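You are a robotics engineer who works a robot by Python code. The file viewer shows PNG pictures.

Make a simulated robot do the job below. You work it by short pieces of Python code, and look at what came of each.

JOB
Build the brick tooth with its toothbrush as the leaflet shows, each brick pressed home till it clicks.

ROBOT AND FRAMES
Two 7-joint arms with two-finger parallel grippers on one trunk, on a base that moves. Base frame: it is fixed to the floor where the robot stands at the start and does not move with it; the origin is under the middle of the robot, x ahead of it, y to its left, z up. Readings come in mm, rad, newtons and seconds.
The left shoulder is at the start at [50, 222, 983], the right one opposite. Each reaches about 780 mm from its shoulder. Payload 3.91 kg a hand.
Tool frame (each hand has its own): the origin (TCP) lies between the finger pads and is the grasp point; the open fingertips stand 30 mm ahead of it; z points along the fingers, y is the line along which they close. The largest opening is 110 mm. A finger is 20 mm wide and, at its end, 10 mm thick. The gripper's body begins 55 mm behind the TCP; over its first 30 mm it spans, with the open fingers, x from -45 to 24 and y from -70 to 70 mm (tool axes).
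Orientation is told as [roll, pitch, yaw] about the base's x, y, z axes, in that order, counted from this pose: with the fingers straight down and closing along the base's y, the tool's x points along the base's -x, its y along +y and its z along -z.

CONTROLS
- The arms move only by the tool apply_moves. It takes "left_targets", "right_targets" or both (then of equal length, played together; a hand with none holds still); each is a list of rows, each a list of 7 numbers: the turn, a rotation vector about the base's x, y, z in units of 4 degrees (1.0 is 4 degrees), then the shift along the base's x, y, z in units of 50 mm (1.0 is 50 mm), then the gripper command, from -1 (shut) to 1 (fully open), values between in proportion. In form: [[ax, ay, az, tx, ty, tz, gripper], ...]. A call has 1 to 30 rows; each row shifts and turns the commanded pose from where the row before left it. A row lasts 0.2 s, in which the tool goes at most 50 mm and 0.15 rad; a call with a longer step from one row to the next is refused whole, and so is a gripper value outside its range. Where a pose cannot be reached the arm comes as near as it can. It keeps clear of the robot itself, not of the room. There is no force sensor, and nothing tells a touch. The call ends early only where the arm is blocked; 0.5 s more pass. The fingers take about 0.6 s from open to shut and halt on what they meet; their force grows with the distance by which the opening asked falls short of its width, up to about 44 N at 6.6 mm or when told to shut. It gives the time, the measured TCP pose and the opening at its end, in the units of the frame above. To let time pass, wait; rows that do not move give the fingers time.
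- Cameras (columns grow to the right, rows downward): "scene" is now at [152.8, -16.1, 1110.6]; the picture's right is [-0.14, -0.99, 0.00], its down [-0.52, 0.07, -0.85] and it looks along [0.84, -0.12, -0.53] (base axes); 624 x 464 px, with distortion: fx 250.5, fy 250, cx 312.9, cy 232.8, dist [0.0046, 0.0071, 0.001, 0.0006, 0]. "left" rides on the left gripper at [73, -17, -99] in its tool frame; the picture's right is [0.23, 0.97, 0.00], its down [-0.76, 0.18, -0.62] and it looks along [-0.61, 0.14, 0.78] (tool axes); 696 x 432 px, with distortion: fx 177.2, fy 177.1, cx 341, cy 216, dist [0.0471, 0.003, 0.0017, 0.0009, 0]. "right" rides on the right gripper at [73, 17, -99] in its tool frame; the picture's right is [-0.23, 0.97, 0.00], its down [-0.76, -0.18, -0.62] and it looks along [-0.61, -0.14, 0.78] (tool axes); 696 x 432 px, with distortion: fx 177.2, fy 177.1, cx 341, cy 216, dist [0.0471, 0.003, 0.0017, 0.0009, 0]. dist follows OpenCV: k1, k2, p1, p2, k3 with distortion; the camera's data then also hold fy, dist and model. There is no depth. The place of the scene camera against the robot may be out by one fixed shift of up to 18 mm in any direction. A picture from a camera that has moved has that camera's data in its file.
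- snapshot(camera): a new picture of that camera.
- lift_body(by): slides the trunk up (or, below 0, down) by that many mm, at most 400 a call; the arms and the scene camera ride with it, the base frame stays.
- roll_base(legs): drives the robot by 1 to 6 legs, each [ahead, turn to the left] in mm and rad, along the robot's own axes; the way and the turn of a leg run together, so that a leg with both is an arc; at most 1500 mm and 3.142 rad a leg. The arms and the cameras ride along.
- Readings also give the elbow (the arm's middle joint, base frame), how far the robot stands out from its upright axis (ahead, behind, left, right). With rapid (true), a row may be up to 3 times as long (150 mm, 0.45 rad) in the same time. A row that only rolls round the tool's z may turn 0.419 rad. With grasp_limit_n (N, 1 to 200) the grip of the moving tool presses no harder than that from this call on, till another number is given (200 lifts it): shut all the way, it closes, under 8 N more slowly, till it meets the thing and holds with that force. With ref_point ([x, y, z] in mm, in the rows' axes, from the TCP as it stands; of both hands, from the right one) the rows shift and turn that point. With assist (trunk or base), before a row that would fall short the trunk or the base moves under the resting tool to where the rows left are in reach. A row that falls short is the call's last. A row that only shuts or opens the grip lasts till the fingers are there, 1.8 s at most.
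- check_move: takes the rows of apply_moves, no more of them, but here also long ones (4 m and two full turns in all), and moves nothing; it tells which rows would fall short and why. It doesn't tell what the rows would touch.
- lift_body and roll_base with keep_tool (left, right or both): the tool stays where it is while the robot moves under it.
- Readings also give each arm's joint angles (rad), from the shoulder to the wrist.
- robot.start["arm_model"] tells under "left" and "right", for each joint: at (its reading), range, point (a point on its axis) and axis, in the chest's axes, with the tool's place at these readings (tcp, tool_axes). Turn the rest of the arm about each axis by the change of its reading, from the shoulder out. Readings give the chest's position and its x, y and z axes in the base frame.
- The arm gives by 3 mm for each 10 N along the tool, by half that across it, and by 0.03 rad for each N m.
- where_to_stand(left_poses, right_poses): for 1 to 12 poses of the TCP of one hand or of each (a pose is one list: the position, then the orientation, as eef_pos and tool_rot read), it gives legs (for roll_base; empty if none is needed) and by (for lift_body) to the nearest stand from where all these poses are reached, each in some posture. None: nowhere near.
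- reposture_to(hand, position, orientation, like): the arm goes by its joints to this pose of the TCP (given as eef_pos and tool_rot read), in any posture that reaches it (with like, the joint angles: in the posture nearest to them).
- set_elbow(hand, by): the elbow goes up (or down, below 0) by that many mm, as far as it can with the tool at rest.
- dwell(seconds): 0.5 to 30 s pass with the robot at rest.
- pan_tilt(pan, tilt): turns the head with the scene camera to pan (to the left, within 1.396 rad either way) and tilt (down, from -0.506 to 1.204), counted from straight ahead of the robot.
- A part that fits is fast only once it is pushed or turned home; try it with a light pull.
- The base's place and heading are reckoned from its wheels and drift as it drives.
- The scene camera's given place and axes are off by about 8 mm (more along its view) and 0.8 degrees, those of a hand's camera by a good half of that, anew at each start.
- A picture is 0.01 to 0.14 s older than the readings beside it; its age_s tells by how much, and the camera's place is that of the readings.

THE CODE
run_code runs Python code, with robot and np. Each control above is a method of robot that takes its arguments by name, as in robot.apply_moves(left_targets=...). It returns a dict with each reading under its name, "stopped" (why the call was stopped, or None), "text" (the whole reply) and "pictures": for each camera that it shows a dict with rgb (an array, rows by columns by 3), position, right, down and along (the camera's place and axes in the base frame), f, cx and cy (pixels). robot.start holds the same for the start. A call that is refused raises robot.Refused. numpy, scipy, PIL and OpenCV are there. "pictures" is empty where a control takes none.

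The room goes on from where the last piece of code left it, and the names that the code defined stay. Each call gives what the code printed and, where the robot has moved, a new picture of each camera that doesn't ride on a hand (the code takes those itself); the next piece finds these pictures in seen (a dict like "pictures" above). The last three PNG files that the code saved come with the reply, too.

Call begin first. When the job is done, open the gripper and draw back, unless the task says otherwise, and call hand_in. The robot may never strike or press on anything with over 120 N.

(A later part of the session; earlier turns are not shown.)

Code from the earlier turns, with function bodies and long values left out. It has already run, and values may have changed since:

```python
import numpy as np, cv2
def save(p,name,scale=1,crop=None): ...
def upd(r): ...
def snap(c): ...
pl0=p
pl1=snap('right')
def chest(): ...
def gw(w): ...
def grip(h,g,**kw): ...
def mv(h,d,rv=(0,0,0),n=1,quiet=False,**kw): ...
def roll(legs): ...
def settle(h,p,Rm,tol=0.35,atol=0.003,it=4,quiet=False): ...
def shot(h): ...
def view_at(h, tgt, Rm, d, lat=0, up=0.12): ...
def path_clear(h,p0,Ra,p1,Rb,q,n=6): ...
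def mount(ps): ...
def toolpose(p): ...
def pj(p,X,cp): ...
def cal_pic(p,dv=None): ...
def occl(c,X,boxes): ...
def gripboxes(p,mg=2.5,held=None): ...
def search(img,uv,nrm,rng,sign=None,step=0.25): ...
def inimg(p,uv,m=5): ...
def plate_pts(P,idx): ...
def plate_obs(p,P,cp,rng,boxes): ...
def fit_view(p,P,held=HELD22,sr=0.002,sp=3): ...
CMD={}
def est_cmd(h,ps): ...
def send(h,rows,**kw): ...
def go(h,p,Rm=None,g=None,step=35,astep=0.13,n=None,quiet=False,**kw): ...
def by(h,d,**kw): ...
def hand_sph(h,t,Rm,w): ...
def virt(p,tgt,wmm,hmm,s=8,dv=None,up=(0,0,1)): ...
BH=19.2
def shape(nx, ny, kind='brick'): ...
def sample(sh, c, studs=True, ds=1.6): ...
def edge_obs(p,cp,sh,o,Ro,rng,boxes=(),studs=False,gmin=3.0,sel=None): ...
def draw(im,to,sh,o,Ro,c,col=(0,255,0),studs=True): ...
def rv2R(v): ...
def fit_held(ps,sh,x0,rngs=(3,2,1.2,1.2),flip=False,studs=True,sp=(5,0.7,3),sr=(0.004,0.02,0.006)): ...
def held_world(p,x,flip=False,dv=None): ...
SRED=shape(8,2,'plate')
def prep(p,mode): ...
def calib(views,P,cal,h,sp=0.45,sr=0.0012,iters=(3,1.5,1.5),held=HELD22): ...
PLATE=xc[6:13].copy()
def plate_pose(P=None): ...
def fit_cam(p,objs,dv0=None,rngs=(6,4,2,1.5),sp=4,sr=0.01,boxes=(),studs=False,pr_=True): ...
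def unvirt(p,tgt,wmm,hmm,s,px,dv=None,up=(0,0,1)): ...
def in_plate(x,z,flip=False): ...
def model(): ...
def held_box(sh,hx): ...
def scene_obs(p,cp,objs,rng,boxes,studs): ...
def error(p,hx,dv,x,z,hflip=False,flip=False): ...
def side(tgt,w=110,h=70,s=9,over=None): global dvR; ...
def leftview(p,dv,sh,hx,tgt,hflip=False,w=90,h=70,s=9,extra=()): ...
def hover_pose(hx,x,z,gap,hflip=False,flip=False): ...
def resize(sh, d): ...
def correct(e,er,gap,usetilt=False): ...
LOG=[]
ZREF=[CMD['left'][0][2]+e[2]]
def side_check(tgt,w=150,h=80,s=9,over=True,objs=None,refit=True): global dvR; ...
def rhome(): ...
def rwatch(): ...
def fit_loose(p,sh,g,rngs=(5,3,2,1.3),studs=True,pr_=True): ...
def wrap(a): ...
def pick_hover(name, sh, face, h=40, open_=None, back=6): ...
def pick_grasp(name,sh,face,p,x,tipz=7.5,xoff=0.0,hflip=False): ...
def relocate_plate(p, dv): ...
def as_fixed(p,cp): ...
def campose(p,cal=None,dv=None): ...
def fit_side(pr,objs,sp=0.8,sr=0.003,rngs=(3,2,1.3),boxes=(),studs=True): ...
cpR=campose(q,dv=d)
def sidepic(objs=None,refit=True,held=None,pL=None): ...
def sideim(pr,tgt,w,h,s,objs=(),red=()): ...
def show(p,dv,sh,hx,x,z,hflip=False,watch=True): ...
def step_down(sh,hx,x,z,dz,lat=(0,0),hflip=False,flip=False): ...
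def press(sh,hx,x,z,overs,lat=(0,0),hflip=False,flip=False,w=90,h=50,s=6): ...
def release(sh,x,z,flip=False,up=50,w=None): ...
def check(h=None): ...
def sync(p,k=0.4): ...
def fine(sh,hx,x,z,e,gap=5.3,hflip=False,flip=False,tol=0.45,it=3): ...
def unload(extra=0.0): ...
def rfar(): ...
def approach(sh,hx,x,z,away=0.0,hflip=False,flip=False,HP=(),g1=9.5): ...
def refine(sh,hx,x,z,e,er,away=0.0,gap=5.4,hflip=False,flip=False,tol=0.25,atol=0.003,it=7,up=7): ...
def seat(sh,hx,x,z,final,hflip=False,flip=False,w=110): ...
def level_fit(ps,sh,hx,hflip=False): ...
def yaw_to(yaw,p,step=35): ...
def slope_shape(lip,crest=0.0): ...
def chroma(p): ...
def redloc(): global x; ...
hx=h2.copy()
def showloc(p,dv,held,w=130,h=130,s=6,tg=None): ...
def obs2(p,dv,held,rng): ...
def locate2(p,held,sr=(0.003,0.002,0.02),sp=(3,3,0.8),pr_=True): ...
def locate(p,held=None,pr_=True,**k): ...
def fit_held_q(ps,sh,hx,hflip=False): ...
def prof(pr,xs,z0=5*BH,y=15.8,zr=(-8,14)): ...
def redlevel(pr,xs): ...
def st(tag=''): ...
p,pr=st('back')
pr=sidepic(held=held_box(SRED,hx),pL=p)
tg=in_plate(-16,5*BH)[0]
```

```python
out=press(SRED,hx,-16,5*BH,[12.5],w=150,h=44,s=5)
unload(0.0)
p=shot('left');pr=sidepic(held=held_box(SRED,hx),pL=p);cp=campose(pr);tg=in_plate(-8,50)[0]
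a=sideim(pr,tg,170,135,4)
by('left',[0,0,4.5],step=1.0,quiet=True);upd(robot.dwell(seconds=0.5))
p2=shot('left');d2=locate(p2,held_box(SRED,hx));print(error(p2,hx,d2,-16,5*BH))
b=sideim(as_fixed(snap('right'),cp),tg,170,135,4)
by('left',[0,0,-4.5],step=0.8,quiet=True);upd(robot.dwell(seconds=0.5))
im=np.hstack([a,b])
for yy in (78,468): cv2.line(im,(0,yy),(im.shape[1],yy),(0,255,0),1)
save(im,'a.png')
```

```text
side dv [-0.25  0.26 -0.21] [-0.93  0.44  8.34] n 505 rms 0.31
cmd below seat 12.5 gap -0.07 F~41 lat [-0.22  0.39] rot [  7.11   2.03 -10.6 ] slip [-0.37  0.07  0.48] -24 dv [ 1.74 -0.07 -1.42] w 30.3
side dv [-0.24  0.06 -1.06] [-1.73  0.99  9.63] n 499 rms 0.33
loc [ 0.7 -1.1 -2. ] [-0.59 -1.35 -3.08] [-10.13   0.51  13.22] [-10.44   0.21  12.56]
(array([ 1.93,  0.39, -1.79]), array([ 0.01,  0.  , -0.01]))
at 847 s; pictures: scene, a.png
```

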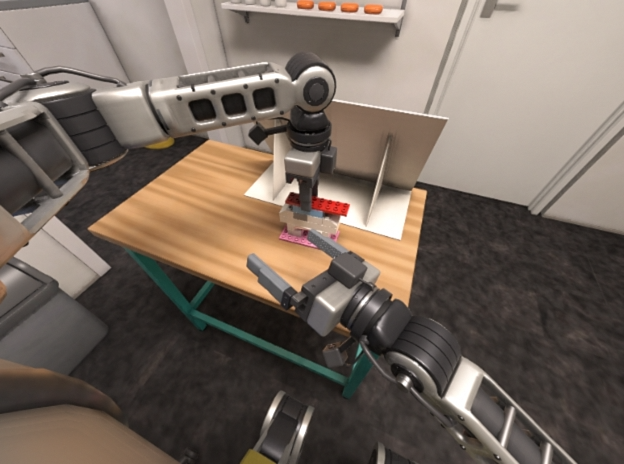

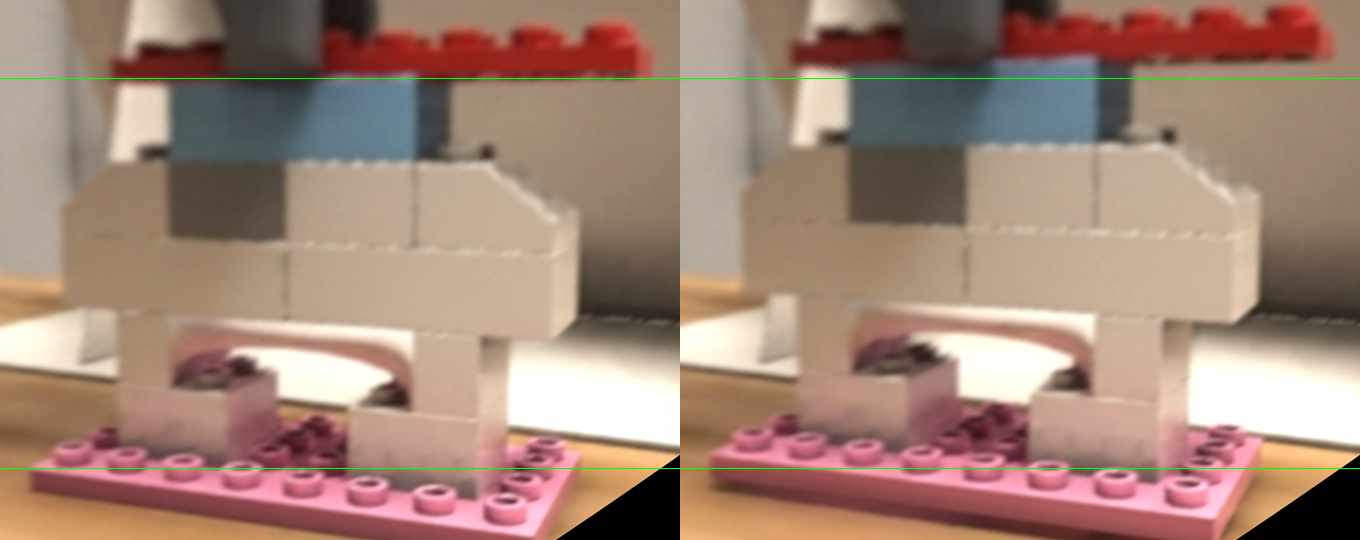

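```python
by('left',[0,0,-0.7],n=1,quiet=True)
release(SRED,-16,5*BH,up=70)
p,pr=check()
print(PLATE)
```

```text
loc dv [ 0.22 -0.22 -2.81] [-5.69 -1.07  4.98] sd [0.17 0.16 0.31] n 503 rms 0.34
side dv [ 0.41 -2.03 -2.26] [ 3.62 -1.69 15.1 ] n 762 rms 0.42
[740.04  -0.57  -0.02 705.3    0.37  63.66  31.63]
at 851 s; pictures: scene, a.png, c.png
```

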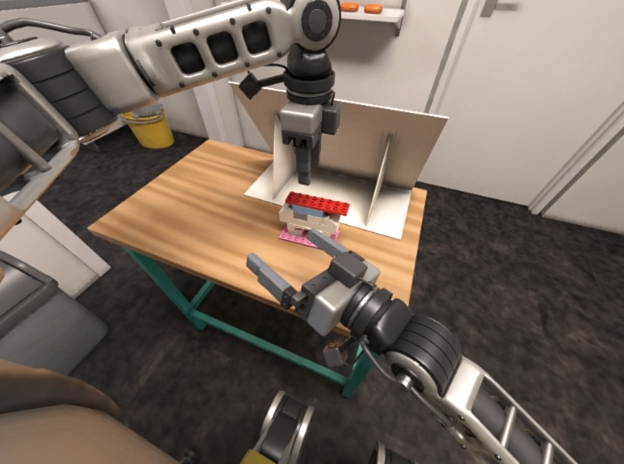

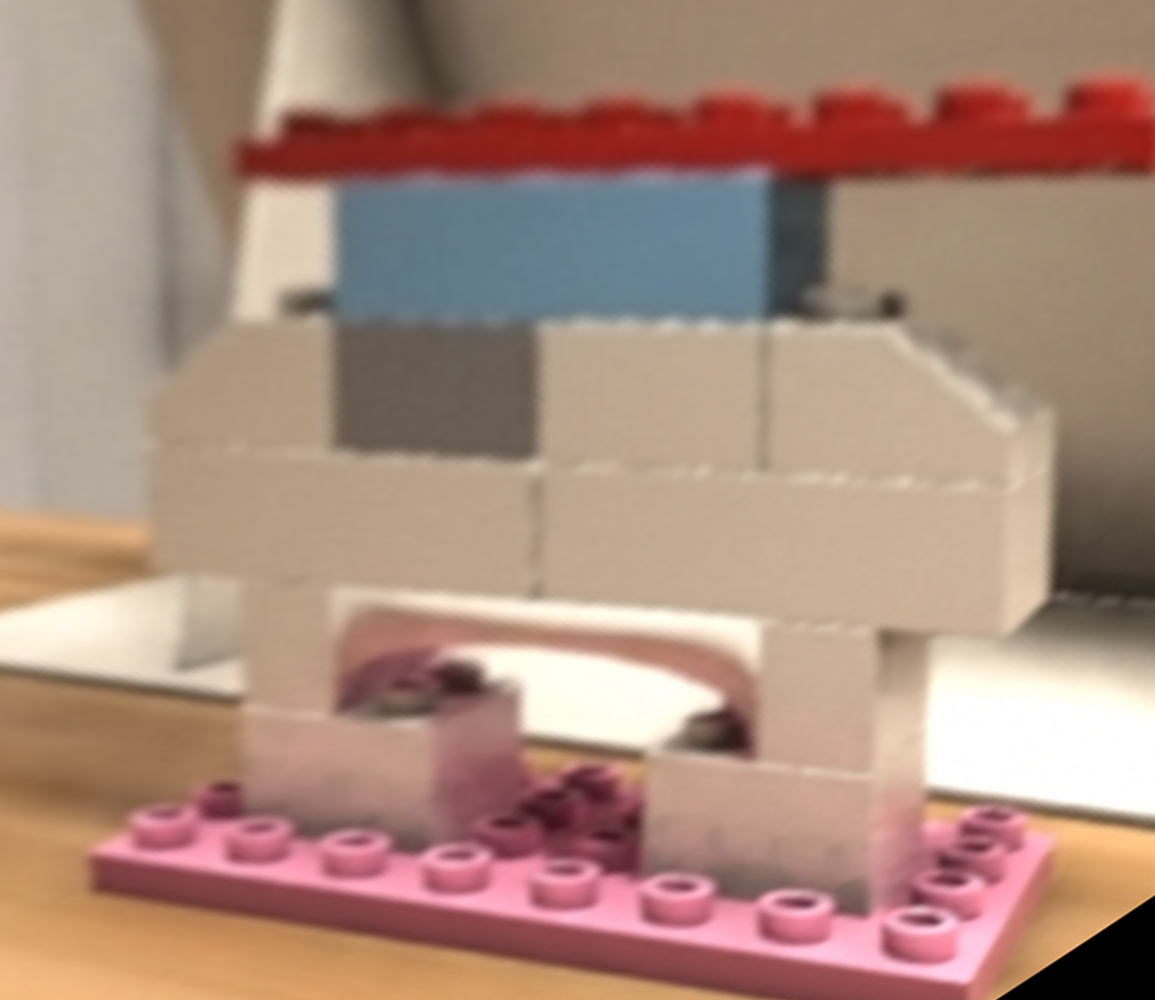

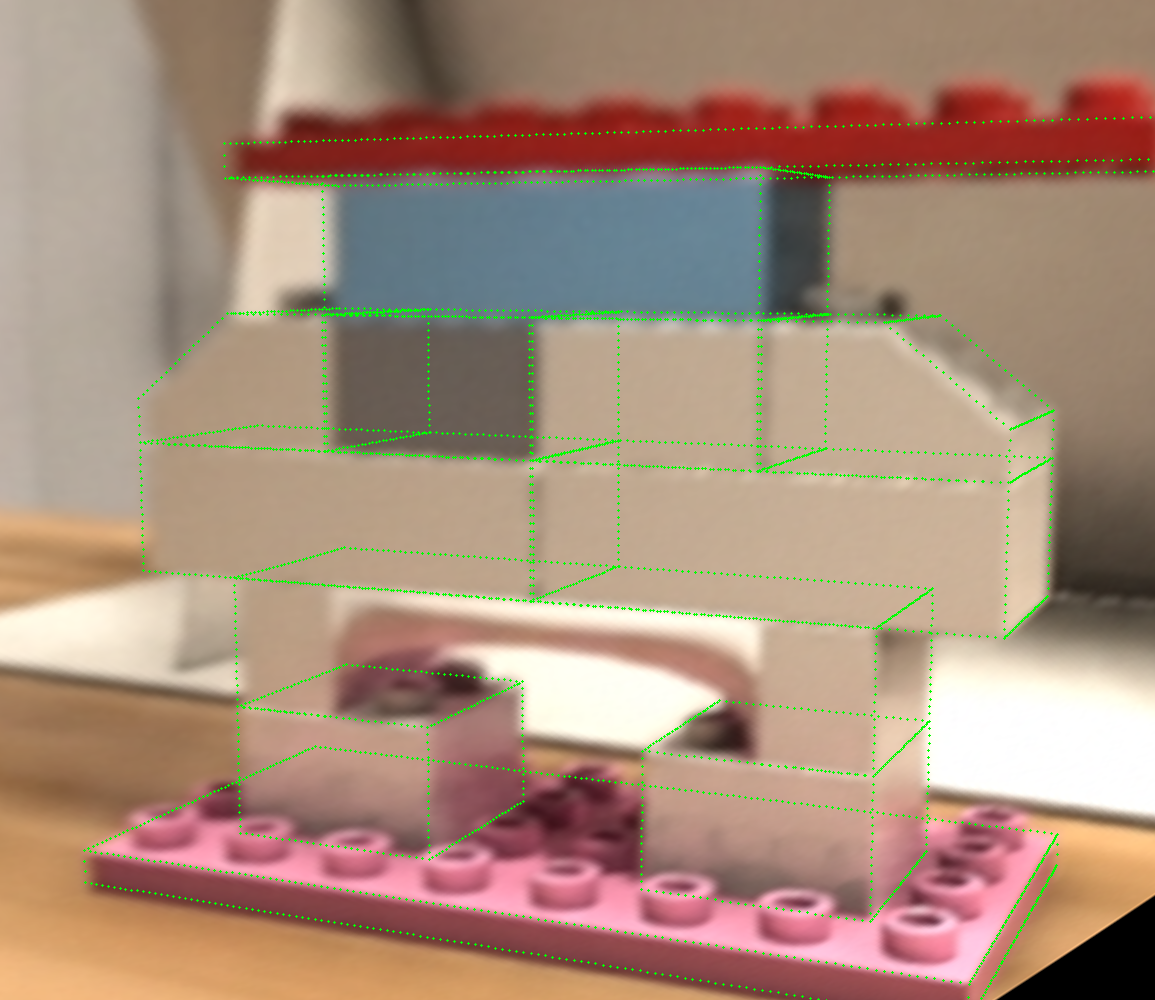

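```python
by('left',[0,60,40],step=25,quiet=True)
rhome();rfar()
go('left',CMD['left'][0]+[60,90,10],g=1.0,step=25)
go('right',CMD['right'][0],g=1.0,n=1)
import os,glob
print(glob.glob('*.png'))
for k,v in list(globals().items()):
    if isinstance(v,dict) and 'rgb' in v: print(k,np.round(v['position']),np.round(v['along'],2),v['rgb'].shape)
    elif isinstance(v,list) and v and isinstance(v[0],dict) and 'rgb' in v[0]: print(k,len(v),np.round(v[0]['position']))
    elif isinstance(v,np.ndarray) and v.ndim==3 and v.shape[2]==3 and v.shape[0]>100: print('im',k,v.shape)
```

```text
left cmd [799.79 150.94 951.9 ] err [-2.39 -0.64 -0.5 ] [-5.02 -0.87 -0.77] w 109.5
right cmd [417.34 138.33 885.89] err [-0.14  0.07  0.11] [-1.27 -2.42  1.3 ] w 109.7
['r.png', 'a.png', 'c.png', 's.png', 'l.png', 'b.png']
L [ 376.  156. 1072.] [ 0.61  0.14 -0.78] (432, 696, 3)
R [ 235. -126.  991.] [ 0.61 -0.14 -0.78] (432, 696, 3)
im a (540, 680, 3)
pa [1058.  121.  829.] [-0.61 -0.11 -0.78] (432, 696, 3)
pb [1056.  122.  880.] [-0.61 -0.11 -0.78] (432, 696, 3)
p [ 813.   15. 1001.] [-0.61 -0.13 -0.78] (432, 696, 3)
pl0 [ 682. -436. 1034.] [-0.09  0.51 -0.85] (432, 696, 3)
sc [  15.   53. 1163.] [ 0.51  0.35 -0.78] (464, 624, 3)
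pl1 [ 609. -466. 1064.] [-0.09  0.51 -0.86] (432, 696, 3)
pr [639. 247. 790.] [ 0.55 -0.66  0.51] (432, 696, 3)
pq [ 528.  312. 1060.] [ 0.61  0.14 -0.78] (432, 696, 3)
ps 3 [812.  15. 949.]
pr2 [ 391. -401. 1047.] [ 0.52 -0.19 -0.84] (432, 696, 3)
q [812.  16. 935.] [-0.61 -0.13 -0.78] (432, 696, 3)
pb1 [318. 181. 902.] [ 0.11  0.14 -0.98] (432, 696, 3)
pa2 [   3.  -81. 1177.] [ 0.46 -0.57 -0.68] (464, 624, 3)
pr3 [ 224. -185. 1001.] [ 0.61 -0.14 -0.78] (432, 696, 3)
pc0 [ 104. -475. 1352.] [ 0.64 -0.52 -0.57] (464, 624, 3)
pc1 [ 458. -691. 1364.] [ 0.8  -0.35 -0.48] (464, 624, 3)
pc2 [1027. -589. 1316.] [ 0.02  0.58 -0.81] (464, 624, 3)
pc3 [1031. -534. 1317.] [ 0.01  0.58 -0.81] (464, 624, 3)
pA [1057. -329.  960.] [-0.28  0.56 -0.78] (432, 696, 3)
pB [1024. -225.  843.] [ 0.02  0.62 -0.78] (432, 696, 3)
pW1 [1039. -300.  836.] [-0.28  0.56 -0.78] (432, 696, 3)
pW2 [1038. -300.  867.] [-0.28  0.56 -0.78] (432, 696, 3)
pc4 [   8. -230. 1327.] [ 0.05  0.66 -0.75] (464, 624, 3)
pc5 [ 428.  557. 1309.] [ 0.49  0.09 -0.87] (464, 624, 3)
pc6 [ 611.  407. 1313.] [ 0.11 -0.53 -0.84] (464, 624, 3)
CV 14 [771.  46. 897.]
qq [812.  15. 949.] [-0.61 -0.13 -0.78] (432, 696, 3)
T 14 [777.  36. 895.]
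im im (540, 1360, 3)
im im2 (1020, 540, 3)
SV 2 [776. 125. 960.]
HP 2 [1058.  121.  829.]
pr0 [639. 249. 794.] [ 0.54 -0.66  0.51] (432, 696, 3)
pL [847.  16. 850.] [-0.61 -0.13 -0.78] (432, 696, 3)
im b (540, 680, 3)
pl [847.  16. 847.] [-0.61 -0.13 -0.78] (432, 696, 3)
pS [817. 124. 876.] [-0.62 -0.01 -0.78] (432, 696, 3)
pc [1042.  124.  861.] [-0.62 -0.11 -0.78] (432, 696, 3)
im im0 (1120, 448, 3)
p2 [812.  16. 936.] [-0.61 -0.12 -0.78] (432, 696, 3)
at 857 s; pictures: scene
```

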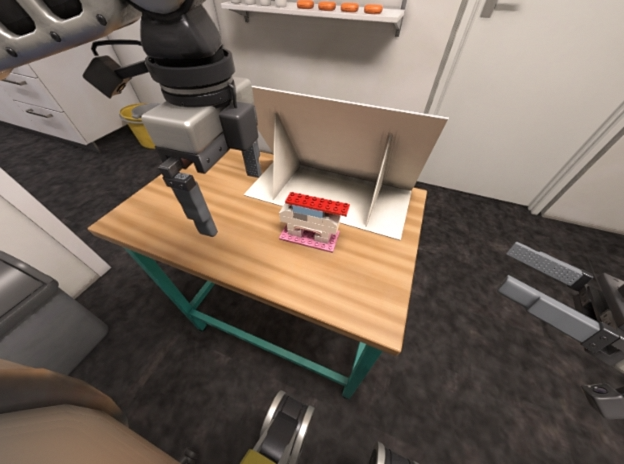

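```python
for nm,q in (('a.png',pl0),('b.png',pl1)):
    im,to=virt(q,[725,-200,800],420,300,3.6);save(im,nm)
s=seen['scene'];im,to=virt(s,in_plate(-8,50)[0],240,190,4);save(im,'c.png')
```

```text
at 857 s; pictures: a.png, b.png, c.png
```

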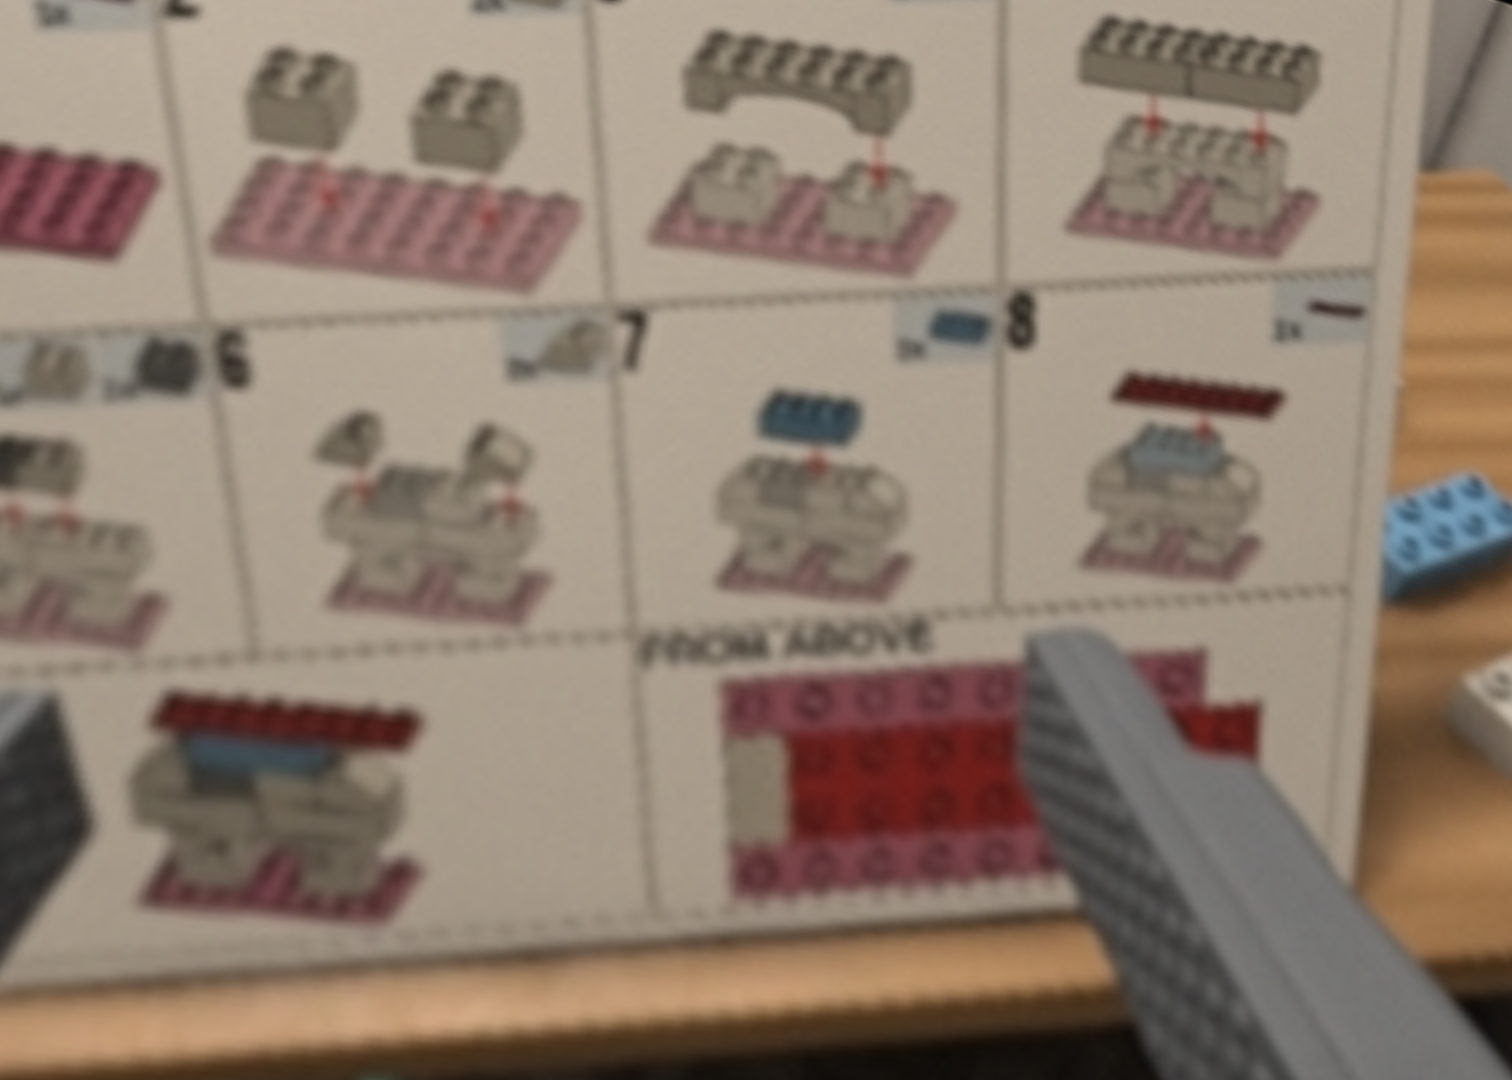

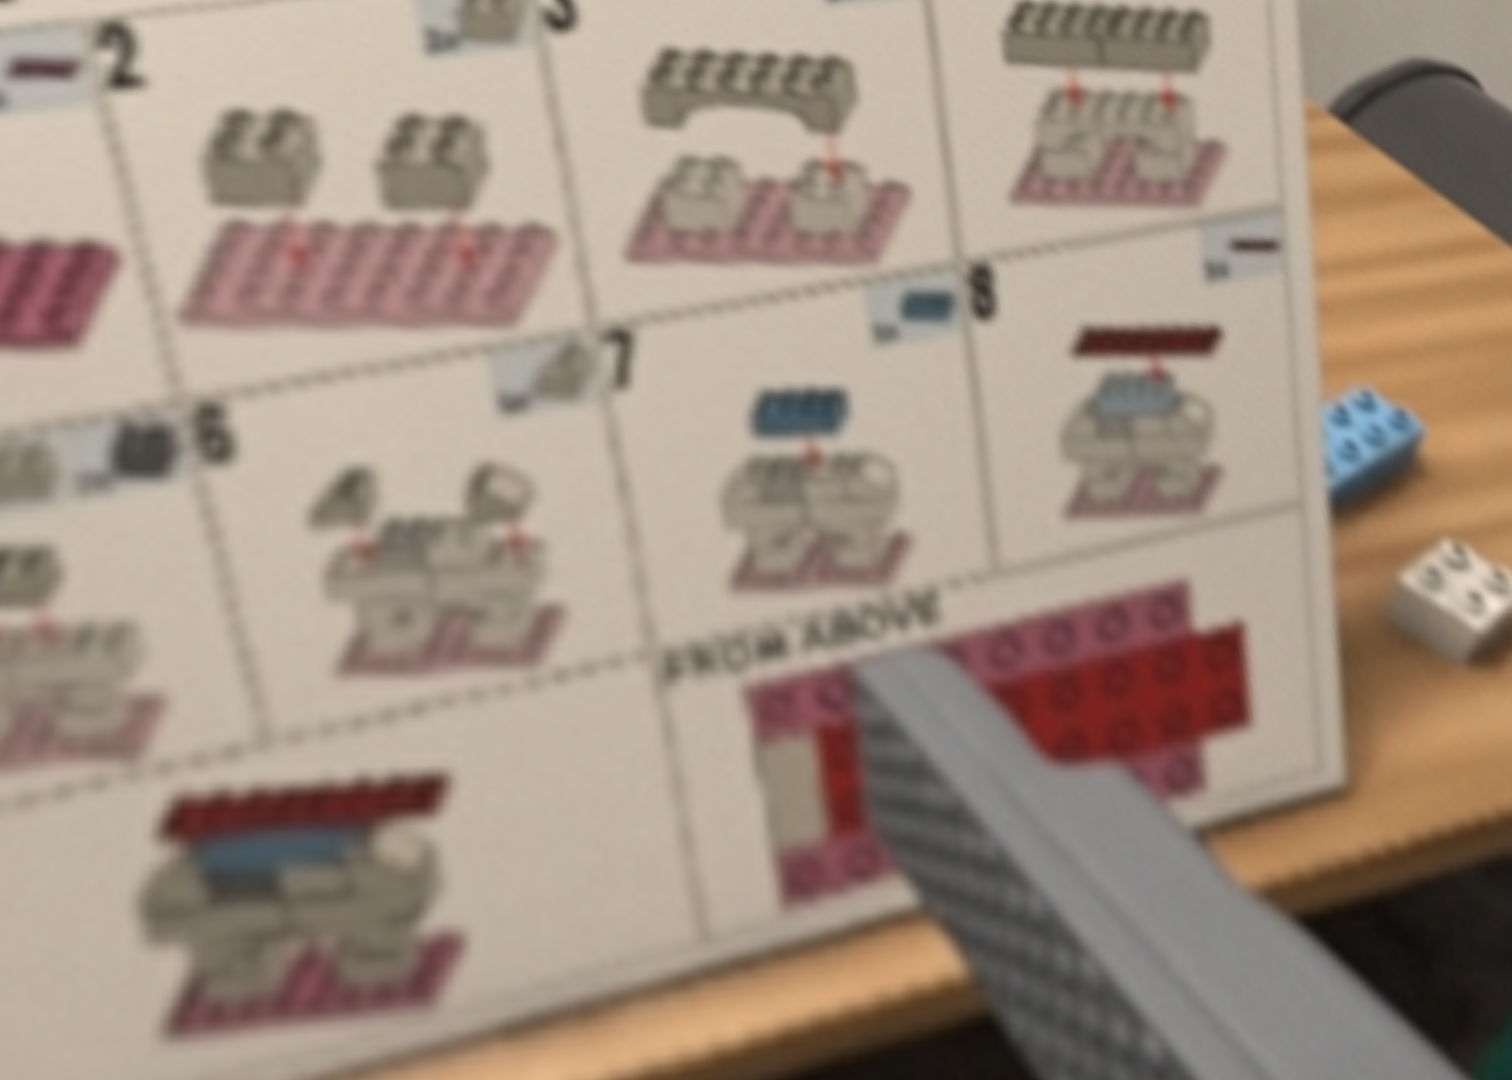

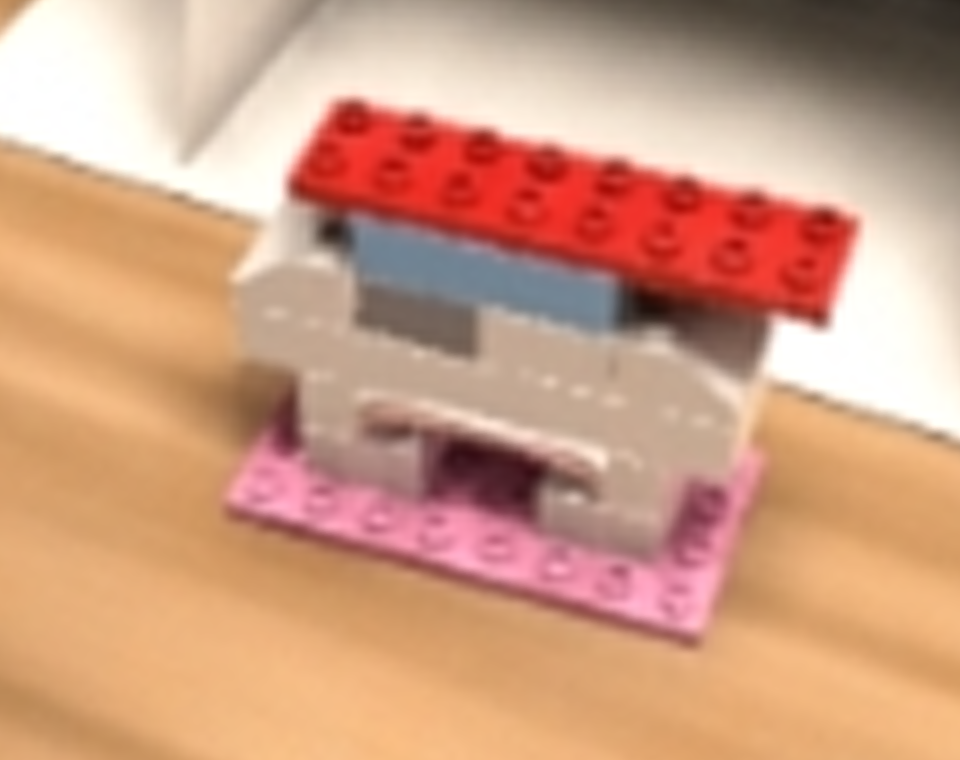

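Request:
hand_in()

```text
Handed in.
```

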